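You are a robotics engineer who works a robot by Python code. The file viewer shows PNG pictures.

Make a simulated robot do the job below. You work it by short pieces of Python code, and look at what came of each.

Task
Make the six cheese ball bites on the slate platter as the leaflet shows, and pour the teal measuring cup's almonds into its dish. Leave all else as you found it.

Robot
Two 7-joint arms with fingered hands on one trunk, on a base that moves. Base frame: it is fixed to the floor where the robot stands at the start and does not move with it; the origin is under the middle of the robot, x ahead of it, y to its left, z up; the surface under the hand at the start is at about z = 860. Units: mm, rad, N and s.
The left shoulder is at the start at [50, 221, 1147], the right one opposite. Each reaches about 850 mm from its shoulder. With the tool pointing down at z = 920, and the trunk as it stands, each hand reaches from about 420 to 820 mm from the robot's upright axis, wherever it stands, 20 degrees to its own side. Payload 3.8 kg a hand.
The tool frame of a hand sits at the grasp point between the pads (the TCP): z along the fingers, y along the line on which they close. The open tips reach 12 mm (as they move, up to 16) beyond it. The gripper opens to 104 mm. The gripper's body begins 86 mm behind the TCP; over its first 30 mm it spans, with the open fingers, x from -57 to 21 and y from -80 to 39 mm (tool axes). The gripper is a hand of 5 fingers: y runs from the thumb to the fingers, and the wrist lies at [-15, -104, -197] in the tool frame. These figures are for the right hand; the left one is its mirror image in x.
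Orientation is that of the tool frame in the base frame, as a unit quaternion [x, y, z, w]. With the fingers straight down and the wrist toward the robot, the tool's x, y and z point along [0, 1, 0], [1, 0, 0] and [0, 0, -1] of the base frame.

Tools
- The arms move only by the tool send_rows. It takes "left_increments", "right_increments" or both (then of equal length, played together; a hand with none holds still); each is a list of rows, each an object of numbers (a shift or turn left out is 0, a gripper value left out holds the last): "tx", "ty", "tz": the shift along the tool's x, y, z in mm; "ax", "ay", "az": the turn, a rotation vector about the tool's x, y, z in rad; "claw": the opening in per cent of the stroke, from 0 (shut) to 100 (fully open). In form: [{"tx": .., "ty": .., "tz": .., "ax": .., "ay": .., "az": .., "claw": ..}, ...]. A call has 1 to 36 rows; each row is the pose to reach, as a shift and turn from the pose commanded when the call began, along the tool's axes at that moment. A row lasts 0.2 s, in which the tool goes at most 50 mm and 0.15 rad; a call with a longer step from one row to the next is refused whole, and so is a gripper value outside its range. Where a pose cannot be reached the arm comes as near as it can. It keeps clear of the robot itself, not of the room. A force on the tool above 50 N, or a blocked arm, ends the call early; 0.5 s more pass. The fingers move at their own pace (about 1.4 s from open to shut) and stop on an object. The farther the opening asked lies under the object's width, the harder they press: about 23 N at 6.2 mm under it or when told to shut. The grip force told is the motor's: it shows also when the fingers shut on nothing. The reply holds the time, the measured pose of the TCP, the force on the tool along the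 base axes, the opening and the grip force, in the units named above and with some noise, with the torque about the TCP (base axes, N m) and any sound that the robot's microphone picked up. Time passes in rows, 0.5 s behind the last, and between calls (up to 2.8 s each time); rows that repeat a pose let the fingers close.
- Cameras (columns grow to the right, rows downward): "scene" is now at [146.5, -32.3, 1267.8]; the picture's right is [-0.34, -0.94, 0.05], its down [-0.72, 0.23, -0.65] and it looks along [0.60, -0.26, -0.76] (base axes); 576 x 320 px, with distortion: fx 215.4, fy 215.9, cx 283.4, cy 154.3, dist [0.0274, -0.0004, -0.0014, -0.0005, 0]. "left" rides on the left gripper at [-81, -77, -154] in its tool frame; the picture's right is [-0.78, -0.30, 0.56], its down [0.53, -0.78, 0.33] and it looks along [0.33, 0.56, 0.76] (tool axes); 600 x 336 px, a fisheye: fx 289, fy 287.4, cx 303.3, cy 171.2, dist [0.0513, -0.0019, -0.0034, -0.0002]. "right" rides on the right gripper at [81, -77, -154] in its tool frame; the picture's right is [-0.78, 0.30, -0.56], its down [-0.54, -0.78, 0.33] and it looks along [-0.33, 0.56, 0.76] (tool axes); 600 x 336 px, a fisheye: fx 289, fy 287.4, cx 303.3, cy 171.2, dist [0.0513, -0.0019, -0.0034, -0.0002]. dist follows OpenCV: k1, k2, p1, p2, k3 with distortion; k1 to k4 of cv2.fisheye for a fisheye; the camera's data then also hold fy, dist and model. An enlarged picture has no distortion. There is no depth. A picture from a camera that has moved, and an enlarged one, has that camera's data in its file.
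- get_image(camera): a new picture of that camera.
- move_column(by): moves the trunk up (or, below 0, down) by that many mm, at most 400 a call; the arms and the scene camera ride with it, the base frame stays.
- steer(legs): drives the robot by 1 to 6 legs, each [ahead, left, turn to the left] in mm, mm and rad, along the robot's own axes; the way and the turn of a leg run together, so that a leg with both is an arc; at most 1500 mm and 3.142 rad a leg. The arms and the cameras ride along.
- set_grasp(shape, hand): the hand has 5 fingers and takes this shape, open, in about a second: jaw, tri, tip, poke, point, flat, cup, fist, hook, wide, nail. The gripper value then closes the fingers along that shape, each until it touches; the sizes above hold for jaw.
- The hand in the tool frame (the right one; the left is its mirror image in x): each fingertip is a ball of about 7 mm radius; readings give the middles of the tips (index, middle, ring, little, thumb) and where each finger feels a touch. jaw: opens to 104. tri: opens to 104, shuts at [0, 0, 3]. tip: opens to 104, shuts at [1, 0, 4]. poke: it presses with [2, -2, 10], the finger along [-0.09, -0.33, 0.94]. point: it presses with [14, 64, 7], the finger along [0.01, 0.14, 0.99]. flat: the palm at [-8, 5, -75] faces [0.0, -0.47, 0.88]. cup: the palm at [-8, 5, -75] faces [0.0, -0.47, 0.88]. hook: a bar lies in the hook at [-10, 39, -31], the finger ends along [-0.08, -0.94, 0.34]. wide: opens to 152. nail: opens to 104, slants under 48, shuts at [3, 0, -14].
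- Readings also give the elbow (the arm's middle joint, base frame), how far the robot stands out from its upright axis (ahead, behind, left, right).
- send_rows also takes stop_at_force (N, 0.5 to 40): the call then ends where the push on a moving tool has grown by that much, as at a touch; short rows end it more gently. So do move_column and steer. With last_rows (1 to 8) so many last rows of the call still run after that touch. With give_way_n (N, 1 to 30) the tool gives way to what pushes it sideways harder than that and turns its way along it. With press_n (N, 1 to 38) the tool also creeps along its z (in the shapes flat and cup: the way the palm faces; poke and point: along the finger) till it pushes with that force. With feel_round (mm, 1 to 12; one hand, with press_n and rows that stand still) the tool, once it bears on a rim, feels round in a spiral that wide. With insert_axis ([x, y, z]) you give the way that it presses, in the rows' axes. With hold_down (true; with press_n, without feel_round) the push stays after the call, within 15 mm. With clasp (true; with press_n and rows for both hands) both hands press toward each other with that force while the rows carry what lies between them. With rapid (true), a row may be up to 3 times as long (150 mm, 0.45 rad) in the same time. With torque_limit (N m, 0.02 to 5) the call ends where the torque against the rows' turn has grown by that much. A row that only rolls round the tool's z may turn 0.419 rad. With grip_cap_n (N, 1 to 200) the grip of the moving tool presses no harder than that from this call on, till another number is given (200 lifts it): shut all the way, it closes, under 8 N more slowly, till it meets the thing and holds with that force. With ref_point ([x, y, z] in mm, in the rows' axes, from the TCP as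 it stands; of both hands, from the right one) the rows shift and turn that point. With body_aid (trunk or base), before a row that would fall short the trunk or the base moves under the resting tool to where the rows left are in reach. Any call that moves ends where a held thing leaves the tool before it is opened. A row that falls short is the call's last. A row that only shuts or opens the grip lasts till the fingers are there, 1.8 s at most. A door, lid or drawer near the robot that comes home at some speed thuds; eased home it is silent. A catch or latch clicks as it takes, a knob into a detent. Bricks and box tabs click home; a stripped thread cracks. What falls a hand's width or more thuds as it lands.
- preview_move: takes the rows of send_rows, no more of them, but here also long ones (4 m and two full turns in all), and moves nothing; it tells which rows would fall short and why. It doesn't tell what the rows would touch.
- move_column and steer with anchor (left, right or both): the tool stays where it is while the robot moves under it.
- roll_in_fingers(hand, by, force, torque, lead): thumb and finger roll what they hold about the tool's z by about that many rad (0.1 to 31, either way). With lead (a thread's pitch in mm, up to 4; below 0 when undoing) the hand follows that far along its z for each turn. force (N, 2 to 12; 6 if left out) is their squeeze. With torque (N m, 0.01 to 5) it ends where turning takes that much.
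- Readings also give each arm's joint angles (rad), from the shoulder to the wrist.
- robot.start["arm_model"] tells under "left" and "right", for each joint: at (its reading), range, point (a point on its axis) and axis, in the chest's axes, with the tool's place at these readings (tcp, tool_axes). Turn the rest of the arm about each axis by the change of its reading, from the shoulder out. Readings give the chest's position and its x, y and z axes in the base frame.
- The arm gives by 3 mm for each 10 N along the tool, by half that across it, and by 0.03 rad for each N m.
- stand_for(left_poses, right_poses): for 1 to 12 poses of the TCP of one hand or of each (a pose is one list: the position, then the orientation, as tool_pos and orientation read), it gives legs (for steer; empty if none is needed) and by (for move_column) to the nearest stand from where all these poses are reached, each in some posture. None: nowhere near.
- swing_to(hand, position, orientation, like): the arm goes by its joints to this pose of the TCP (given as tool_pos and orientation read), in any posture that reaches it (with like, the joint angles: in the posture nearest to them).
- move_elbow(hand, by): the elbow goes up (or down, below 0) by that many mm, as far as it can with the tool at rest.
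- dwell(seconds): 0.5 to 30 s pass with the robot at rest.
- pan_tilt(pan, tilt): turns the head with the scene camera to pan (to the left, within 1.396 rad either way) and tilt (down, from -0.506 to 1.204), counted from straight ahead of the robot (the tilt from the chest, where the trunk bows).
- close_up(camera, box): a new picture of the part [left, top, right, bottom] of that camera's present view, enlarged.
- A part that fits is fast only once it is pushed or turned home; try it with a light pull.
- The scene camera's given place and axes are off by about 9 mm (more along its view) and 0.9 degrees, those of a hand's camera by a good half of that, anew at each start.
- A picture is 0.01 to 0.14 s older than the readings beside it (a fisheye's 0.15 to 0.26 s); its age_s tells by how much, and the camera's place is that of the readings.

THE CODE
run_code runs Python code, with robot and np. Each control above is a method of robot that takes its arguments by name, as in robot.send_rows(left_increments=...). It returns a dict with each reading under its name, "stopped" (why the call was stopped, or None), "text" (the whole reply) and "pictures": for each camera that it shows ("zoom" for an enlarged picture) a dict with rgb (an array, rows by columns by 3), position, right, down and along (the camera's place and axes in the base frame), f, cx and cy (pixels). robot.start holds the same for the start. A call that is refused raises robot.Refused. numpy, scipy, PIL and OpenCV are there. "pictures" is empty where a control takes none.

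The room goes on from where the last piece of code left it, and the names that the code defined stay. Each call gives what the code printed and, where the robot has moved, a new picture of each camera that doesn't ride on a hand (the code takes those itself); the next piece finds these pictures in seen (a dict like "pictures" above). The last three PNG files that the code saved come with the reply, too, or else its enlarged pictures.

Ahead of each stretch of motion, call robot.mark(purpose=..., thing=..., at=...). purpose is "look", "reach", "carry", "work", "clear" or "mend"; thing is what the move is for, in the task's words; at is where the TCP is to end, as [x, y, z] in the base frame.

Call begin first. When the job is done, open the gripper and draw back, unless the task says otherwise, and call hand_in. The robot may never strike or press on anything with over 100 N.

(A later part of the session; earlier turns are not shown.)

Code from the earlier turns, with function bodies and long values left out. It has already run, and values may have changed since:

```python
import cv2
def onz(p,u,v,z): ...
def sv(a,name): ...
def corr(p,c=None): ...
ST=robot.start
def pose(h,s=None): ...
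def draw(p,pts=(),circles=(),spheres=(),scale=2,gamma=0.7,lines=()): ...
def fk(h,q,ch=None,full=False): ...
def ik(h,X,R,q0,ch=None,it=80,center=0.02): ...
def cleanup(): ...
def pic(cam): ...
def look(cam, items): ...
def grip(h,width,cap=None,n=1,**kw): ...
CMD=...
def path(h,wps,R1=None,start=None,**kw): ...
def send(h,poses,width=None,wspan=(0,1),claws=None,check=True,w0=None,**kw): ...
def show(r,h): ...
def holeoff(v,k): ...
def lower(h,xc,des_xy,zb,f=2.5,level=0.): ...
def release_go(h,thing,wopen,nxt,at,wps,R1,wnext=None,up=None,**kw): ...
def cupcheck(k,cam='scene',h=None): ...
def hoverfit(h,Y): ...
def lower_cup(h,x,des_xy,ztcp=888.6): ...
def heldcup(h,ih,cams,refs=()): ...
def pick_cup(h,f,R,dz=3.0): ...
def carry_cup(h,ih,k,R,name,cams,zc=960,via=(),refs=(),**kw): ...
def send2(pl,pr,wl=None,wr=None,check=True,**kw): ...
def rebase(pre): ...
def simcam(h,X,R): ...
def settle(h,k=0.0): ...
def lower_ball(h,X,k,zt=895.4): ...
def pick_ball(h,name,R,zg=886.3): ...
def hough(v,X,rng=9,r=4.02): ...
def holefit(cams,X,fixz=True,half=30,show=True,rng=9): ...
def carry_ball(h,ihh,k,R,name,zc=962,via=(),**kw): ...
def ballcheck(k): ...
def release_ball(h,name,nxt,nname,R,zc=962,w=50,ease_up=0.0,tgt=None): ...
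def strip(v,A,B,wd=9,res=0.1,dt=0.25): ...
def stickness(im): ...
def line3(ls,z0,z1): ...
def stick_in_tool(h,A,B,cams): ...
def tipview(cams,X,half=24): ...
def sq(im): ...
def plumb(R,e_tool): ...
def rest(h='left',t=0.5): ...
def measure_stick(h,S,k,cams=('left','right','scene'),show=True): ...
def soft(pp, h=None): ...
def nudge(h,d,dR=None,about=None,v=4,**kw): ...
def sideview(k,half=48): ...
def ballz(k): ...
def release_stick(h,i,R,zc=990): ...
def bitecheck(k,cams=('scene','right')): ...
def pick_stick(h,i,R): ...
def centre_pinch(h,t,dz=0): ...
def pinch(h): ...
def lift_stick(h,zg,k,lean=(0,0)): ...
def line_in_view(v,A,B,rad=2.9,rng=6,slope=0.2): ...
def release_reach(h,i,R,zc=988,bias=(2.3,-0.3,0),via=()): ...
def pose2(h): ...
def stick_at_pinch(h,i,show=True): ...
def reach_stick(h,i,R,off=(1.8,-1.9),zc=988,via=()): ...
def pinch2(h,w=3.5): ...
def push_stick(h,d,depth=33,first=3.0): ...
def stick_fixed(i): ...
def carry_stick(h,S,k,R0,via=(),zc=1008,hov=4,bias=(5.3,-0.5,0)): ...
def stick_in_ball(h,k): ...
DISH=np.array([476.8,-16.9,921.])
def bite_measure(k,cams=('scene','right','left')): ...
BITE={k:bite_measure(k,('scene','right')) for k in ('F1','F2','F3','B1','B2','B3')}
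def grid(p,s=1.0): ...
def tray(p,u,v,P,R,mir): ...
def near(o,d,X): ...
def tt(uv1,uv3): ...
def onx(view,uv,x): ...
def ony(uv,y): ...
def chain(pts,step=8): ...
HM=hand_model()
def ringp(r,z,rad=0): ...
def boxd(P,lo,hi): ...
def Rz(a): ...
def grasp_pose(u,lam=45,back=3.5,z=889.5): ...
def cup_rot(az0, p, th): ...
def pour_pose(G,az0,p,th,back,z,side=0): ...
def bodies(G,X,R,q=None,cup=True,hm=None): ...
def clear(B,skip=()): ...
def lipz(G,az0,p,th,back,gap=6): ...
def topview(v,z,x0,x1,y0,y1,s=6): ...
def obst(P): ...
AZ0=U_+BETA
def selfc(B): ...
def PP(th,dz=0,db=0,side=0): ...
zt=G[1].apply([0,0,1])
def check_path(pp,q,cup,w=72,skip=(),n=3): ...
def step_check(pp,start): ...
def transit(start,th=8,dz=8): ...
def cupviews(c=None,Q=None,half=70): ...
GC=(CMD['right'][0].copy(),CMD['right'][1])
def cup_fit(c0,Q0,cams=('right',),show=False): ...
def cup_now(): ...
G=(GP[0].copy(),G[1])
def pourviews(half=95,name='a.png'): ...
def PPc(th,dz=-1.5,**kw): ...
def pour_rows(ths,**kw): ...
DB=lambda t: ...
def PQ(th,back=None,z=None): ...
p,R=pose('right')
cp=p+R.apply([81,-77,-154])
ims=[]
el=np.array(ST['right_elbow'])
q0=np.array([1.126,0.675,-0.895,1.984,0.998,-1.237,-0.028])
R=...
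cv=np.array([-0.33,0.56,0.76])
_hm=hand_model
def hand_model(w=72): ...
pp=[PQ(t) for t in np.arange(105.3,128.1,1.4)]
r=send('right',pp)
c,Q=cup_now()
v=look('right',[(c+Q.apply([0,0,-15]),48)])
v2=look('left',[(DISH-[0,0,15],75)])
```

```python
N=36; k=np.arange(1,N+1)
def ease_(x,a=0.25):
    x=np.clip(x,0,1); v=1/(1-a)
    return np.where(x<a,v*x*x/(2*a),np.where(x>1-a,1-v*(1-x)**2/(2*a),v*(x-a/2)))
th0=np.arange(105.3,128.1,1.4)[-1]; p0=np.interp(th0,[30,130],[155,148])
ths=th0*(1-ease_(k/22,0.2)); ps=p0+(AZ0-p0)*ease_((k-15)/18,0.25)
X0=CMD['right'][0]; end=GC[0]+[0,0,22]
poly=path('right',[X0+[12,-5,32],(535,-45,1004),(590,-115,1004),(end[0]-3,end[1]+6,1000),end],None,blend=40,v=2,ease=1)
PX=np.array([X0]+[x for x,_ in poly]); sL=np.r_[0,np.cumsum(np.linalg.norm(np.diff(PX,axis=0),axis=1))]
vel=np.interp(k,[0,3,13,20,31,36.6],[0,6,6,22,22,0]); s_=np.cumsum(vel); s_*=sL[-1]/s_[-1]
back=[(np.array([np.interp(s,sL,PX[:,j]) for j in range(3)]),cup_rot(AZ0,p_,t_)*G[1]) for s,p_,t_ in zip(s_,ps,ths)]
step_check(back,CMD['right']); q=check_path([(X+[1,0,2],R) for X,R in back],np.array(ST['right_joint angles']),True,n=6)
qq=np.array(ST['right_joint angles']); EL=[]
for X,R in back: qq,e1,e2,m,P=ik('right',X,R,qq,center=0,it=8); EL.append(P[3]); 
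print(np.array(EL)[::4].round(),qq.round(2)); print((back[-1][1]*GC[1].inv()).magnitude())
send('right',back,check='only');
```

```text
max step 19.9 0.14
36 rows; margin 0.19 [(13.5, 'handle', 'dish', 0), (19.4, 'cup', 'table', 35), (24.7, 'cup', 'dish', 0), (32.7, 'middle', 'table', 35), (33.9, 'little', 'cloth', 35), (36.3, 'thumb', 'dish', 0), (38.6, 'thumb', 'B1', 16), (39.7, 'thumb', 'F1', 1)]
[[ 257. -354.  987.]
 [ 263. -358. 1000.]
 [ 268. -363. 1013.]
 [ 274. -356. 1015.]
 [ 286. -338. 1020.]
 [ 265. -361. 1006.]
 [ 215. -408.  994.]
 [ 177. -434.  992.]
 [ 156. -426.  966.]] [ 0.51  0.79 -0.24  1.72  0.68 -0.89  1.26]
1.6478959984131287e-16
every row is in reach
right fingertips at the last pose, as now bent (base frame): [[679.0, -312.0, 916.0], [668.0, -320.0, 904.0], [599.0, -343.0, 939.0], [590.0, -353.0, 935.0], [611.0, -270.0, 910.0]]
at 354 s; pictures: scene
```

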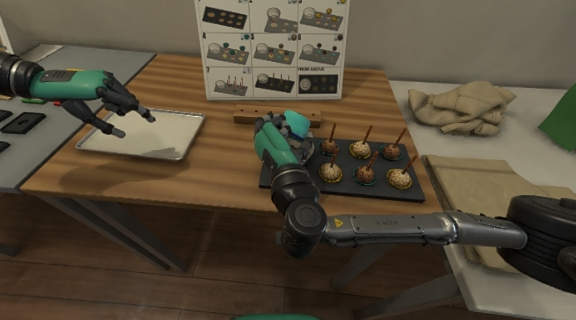

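```python
robot.mark(purpose='carry',thing='teal measuring cup',at=[float(x) for x in GC[0]])
r=send('right',back); assert not r['stopped']
cupviews(*cup_now())
v=look('scene',[((465,-110,890),170)]); sv(draw(v[1]),'b.png'); cleanup()
```

```text
t=361.1 stop=None pos=[ 642.6 -295.   911.6] rot=[ 44.3 -15.  -34.8] F=[-0.5, -0.5, 0.1] T=[-0.01, 0.04, -0.01] w=60.4 g=12.3 elbow=[154.5, -422.4, 960.0]
   q [0.511, 0.777, -0.229, 1.717, 0.679, -0.902, 1.241] tips [[8.5, 40.4, 4.2], [-9.2, 36.0, 3.3], [-24.1, -5.5, -65.4], [-37.6, -6.0, -70.5], [0.3, -37.3, 2.6]] {'right_touch': [[9.0, 36.8, -0.7], [-7.2, 30.6, 4.4], None, None, [2.1, -32.9, 2.9]]}
   n 36 err [2.3 0.3 2.1]
at 361 s; pictures: scene, a.png, b.png
```

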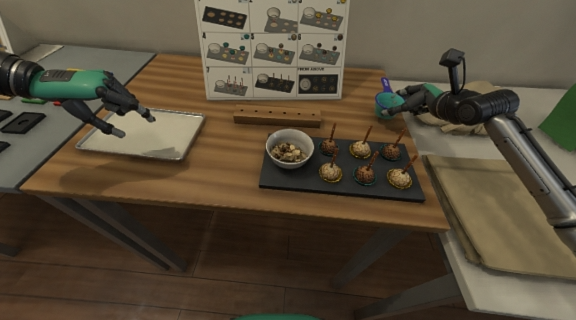

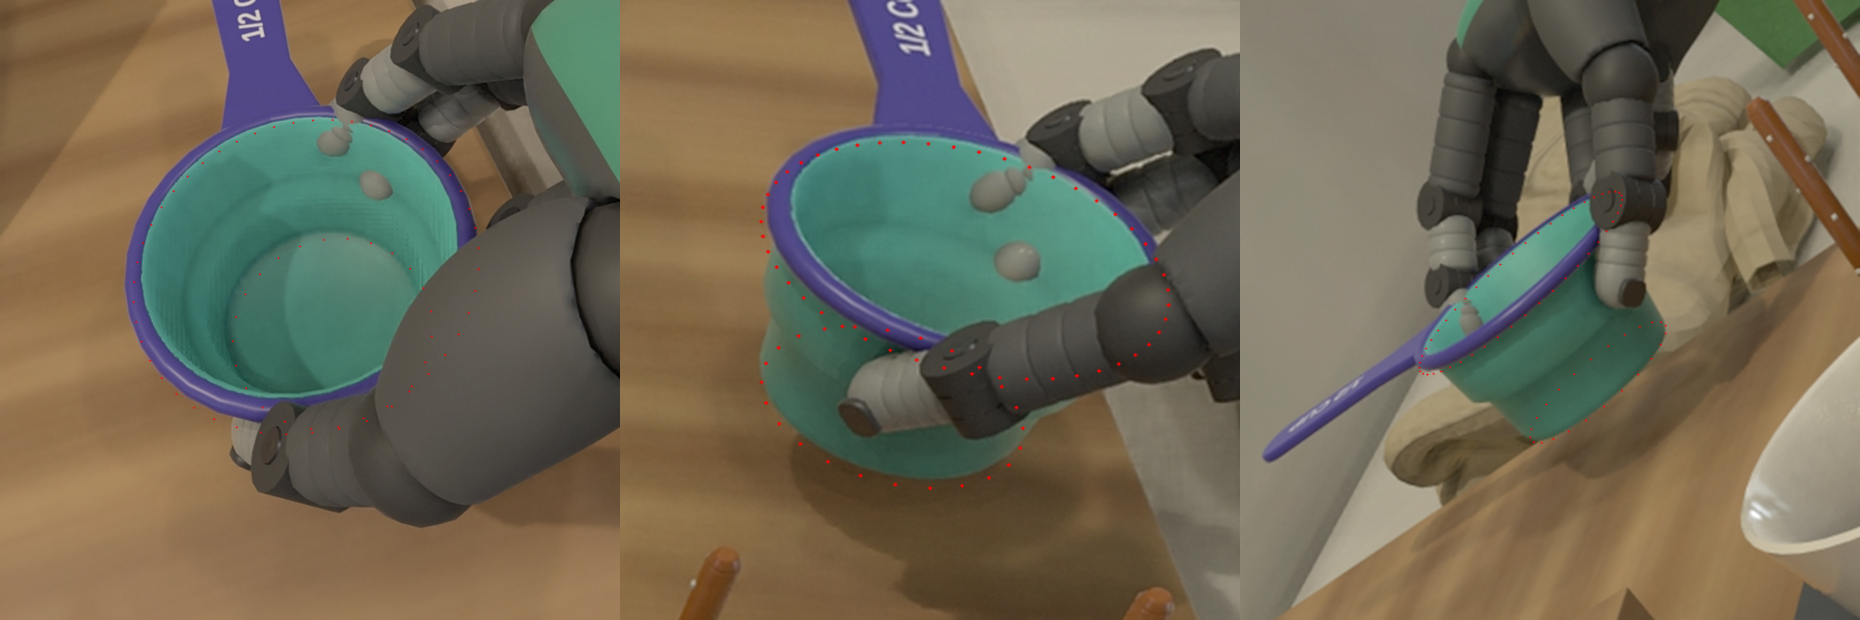

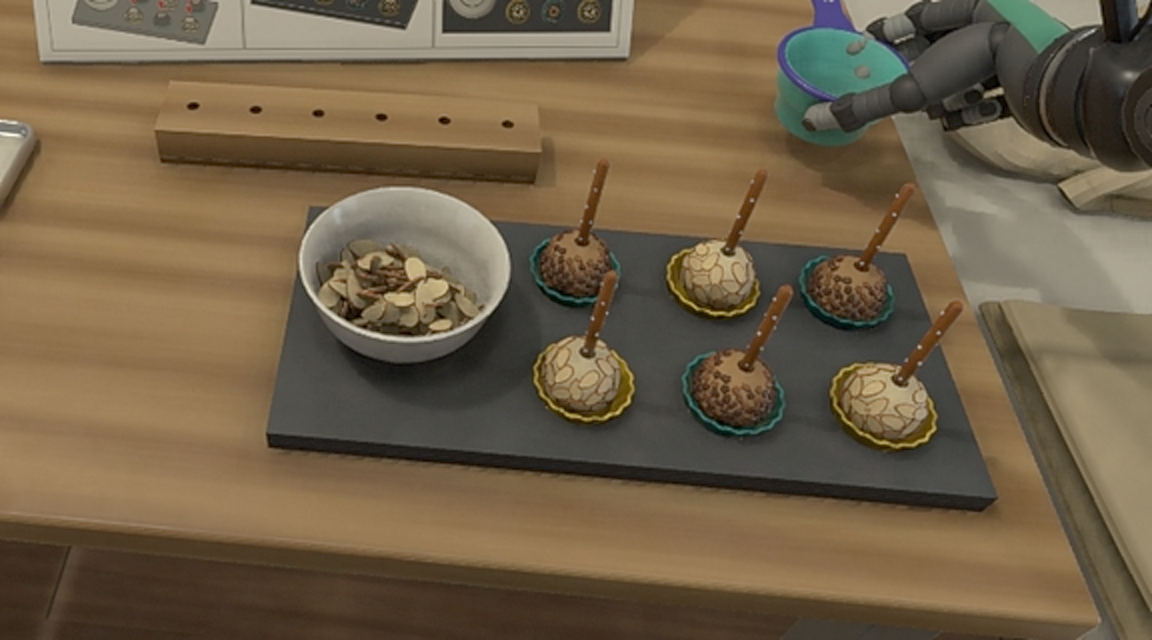

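```python
sb=pic('scene'); print('white table corner',onz(corr(sb),467,312,861).round(),'cloth corner',onz(corr(sb),478,268,880).round())
r=send('right',path('right',[GC[0]+[-1,0,-1.5]],None,v=4,ease=1.5),stop_at_force=2.0)
cupviews()
```

```text
white table corner [ 190. -289.  861.] cloth corner [ 247. -326.  880.]
t=363.1 stop=None pos=[ 639.9 -295.2  888.9] rot=[ 44.3 -15.1 -34.7] F=[0.5, 0.1, 0.7] T=[-0.08, 0.01, 0.02] w=60.4 g=11.7 elbow=[145.5, -417.6, 951.6]
   q [0.471, 0.763, -0.232, 1.696, 0.658, -0.85, 1.232] tips [[8.5, 40.4, 4.2], [-9.2, 36.0, 3.3], [-24.1, -5.5, -65.4], [-37.6, -6.0, -70.5], [0.3, -37.3, 2.6]] {'right_touch': [[10.0, 36.8, -0.8], [-6.9, 30.7, 3.2], None, None, [2.2, -33.3, 3.2]]}
   n 8 err [0.6 0.1 2.9]
at 363 s; pictures: scene, a.png
```

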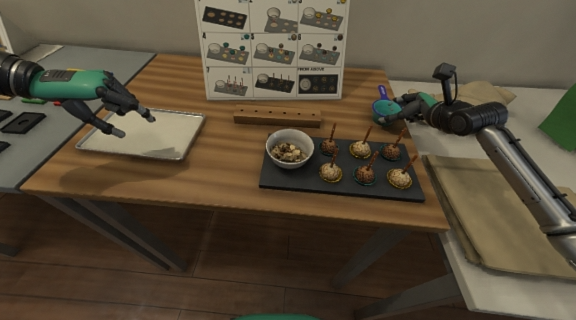

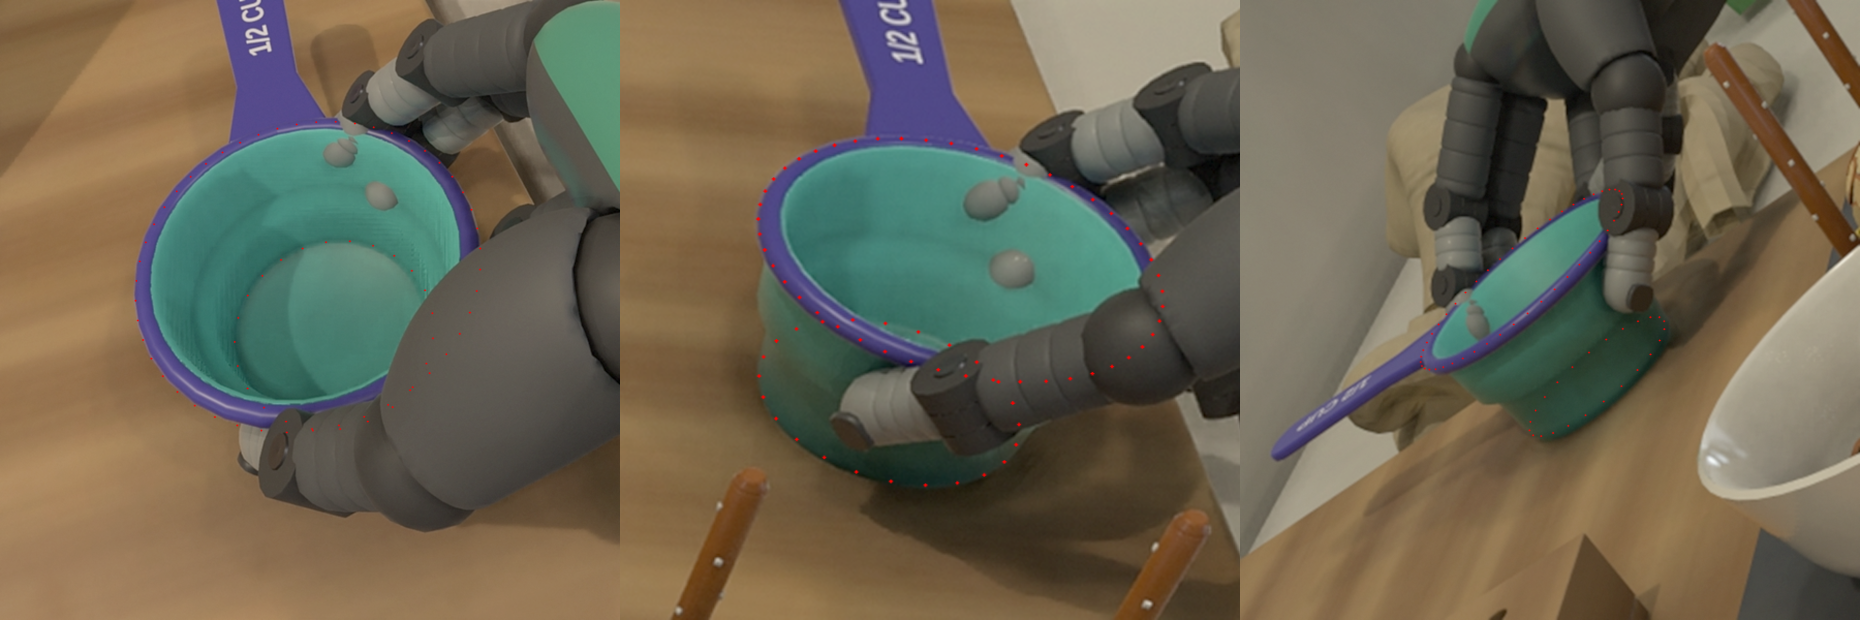

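```python
c=CMD['right'][0].copy(); endX=np.array([560,-390,1010.])
robot.mark(purpose='clear',thing='teal measuring cup',at=[float(x) for x in endX])
r=grip('right',104)
pp=path('right',[c-zt*60,endX],None,blend=30,v=22,ease=3)
check_path(pp,np.array(ST['right_joint angles']),False,100)
r=send('right',soft(pp,'right'))
cupviews()
v=look('scene',[((480,-150,900),200)]); sv(draw(v[1]),'b.png'); cleanup()
```

```text
t=368.3 stop=None pos=[ 639.8 -295.4  887.2] rot=[ 44.3 -15.  -34.8] F=[0.2, -0.3, -0.1] T=[0.01, -0.02, 0.02] w=96.2 g=0.0 elbow=[145.5, -417.6, 951.6]
   q [0.471, 0.761, -0.232, 1.695, 0.658, -0.848, 1.232] tips [[8.6, 57.8, 2.4], [-8.2, 58.6, 4.3], [-25.1, -6.3, -56.4], [-37.0, -7.8, -62.2], [-0.1, -59.4, 0.7]] {'right_mean force': [-0.04, 0.0, 0.18]}
11 rows; margin 0.6 [(9.8, 'middle', 'table', 0), (12.2, 'little', 'table', 0), (16.7, 'ring', 'table', 0), (17.5, 'little', 'cloth', 1), (27.1, 'ring', 'cloth', 2)]
t=371.3 stop=None pos=[ 561.5 -389.7 1014.2] rot=[ 44.3 -15.1 -34.7] F=[0.1, 0.0, -0.1] T=[0.0, -0.01, 0.01] w=96.2 g=0.0 elbow=[80.3, -481.3, 1017.5]
   q [0.161, 1.084, 0.272, 1.915, 1.091, -1.0, 1.131] tips [[8.6, 57.8, 2.4], [-8.2, 58.6, 4.3], [-25.1, -6.3, -56.4], [-37.0, -7.8, -62.2], [-0.1, -59.4, 0.7]] {}
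   n 13 err [1.5 0.3 4.2]
at 373 s; pictures: scene, a.png, b.png
```

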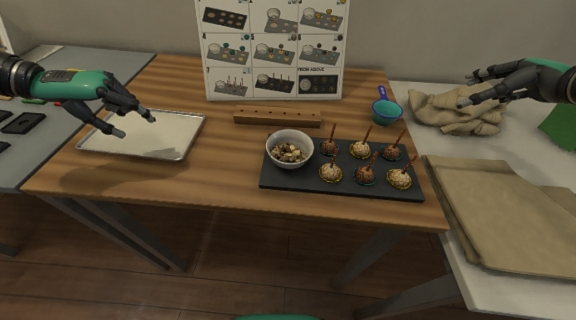

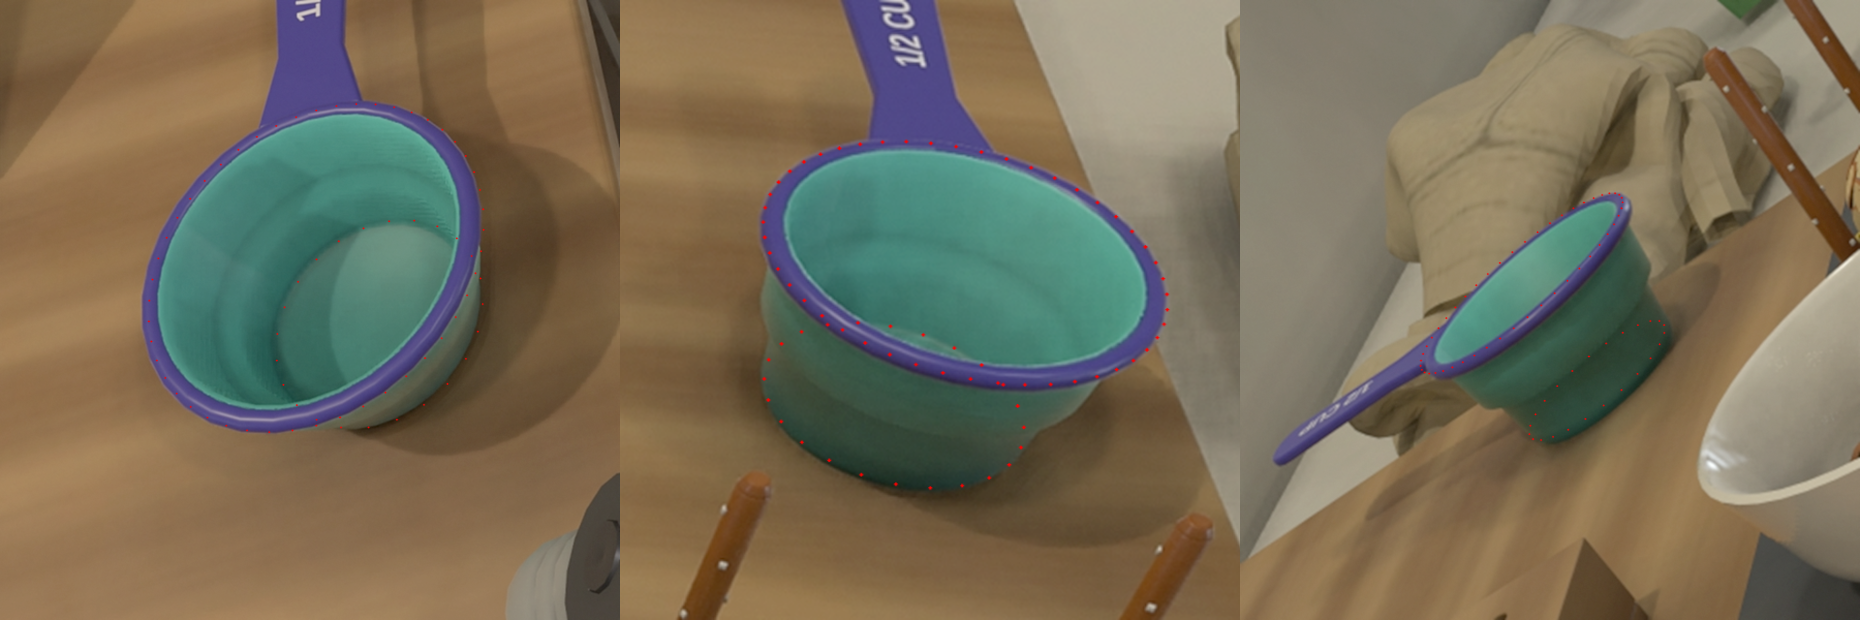

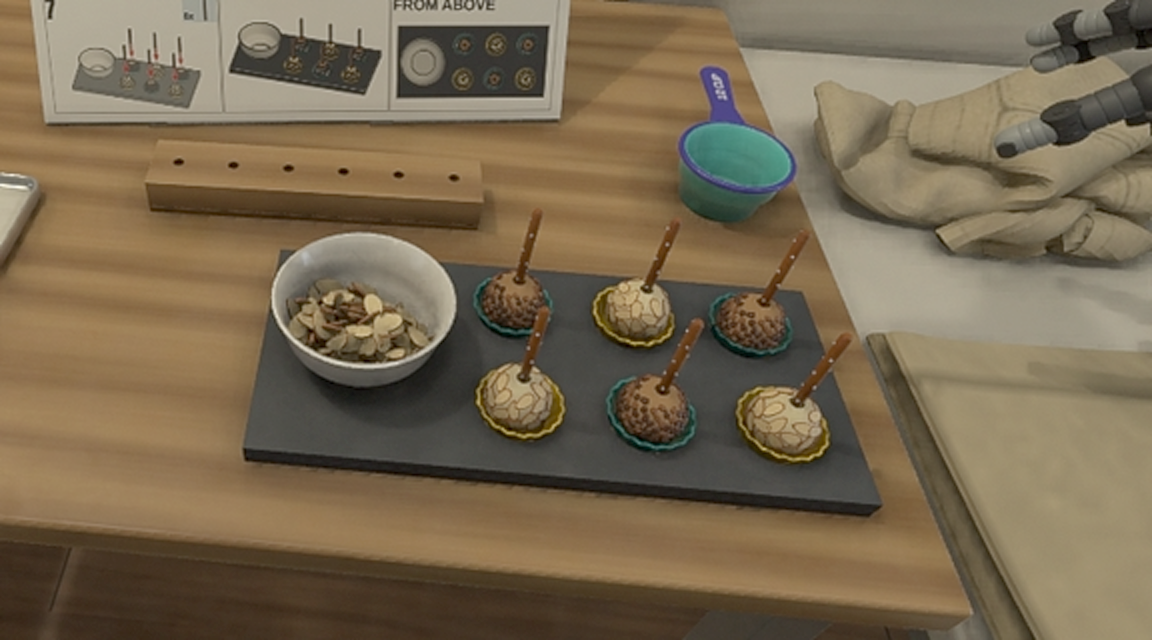

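```python
ims=[]
for cam,hs in (('left',125),('right',150),('scene',95)):
    v=look(cam,[(DISH-[0,10,35],hs)]); ims.append(sq(draw(v[1] if len(v)>1 else v[0],circles=[(DISH,52.8)])))
sv(np.hstack(ims),'a.png')
v=look('scene',[((462,-185,920),95)]); tops=[(*(BITE[k][0][:2]+(BITE[k][1]-BITE[k][0])[:2]*1.08),961) for k in BITE]
sv(draw(v[1],pts=tops),'b.png')
v=look('scene',[((300,-30,0),520)]); sv(np.vstack([cv2.resize(draw(v[1] if len(v)>1 else v[0],gamma=0.5),(1152,640)),cv2.resize(draw(pic('right')),(1152,640))]),'c.png'); cleanup()
```

```text
at 377 s; pictures: a.png, b.png, c.png
```

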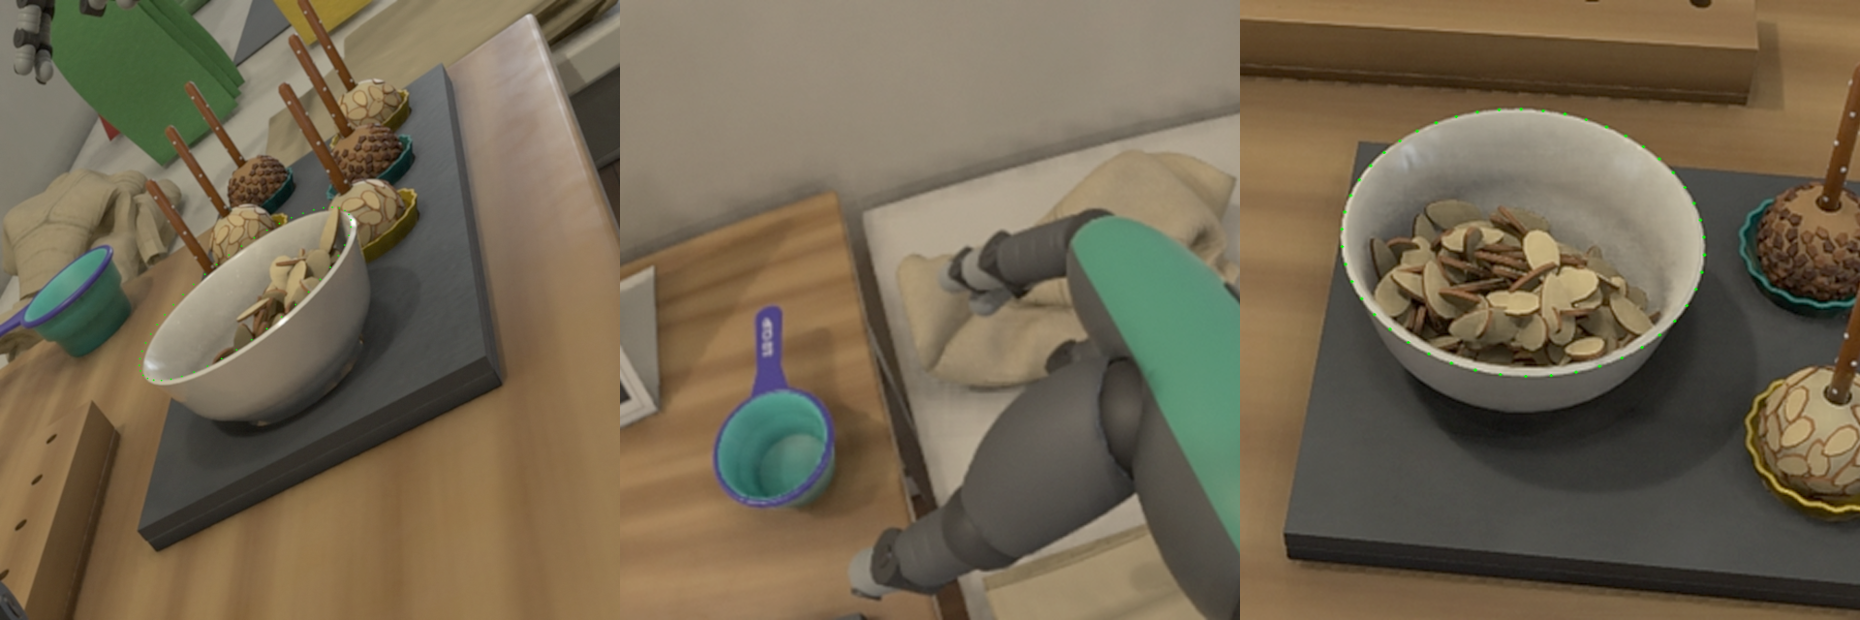

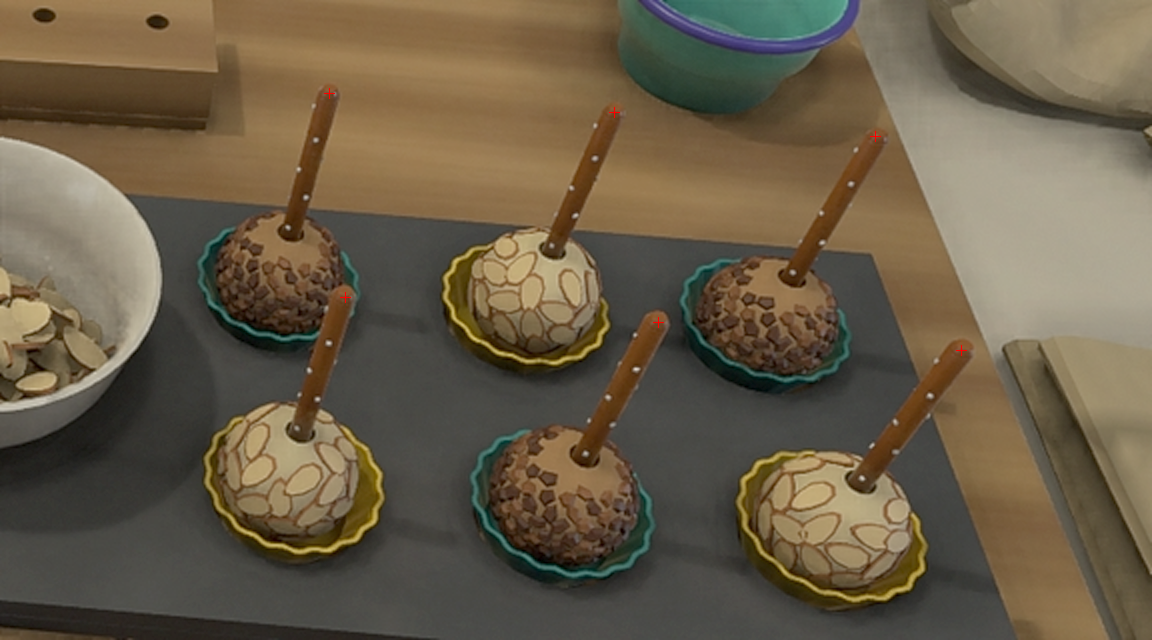

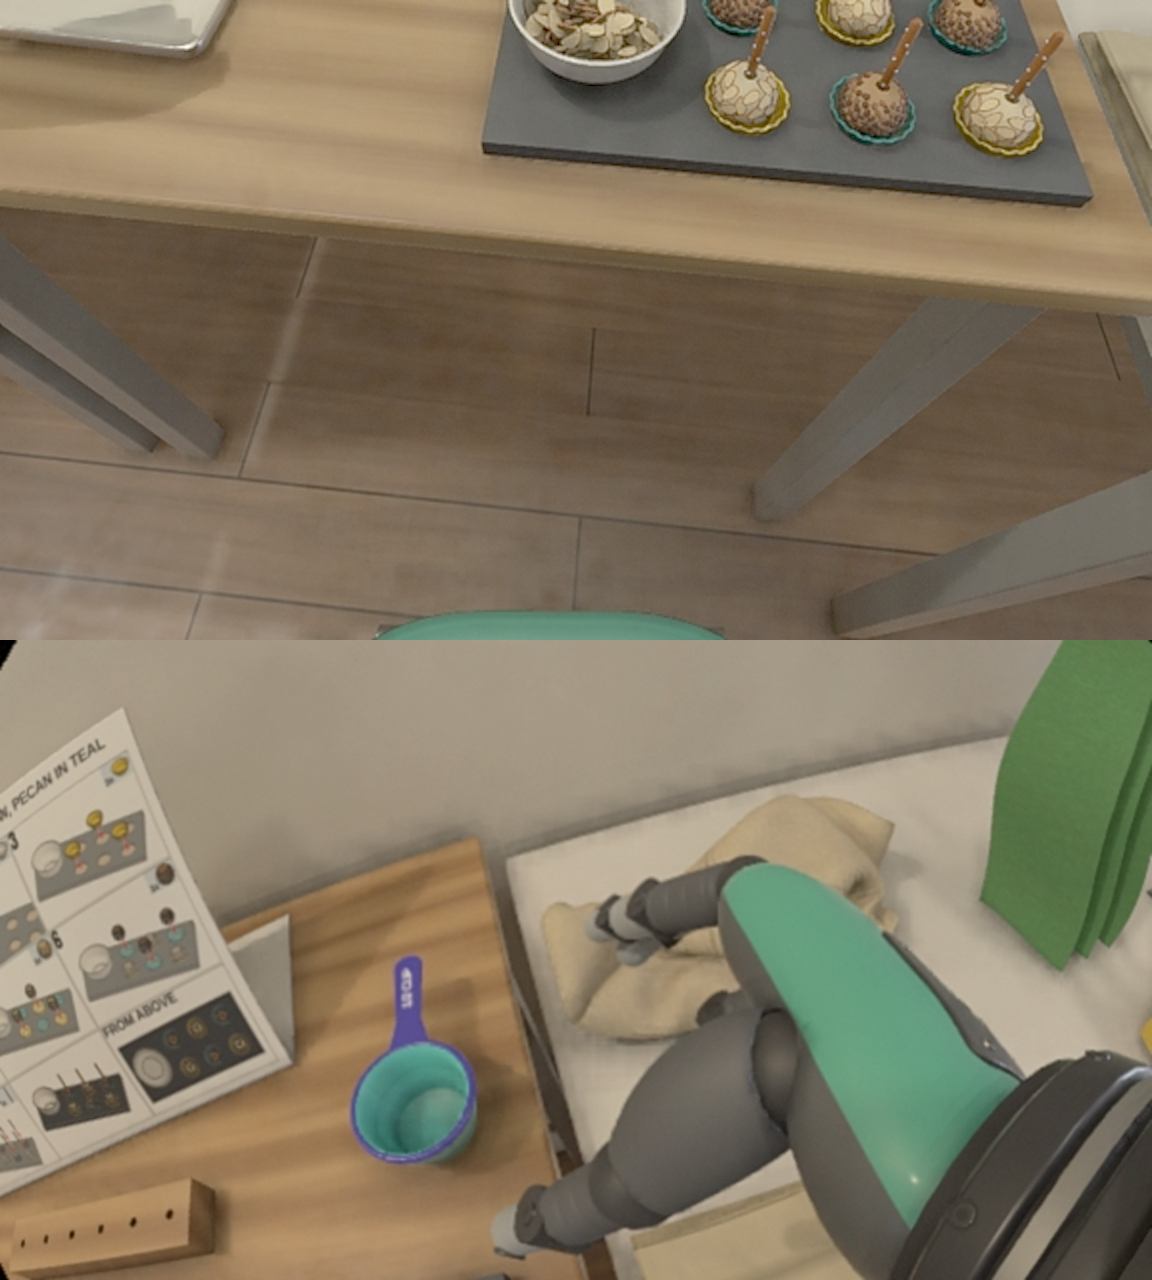

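Request:
hand_in()

```text
Handed in.
```

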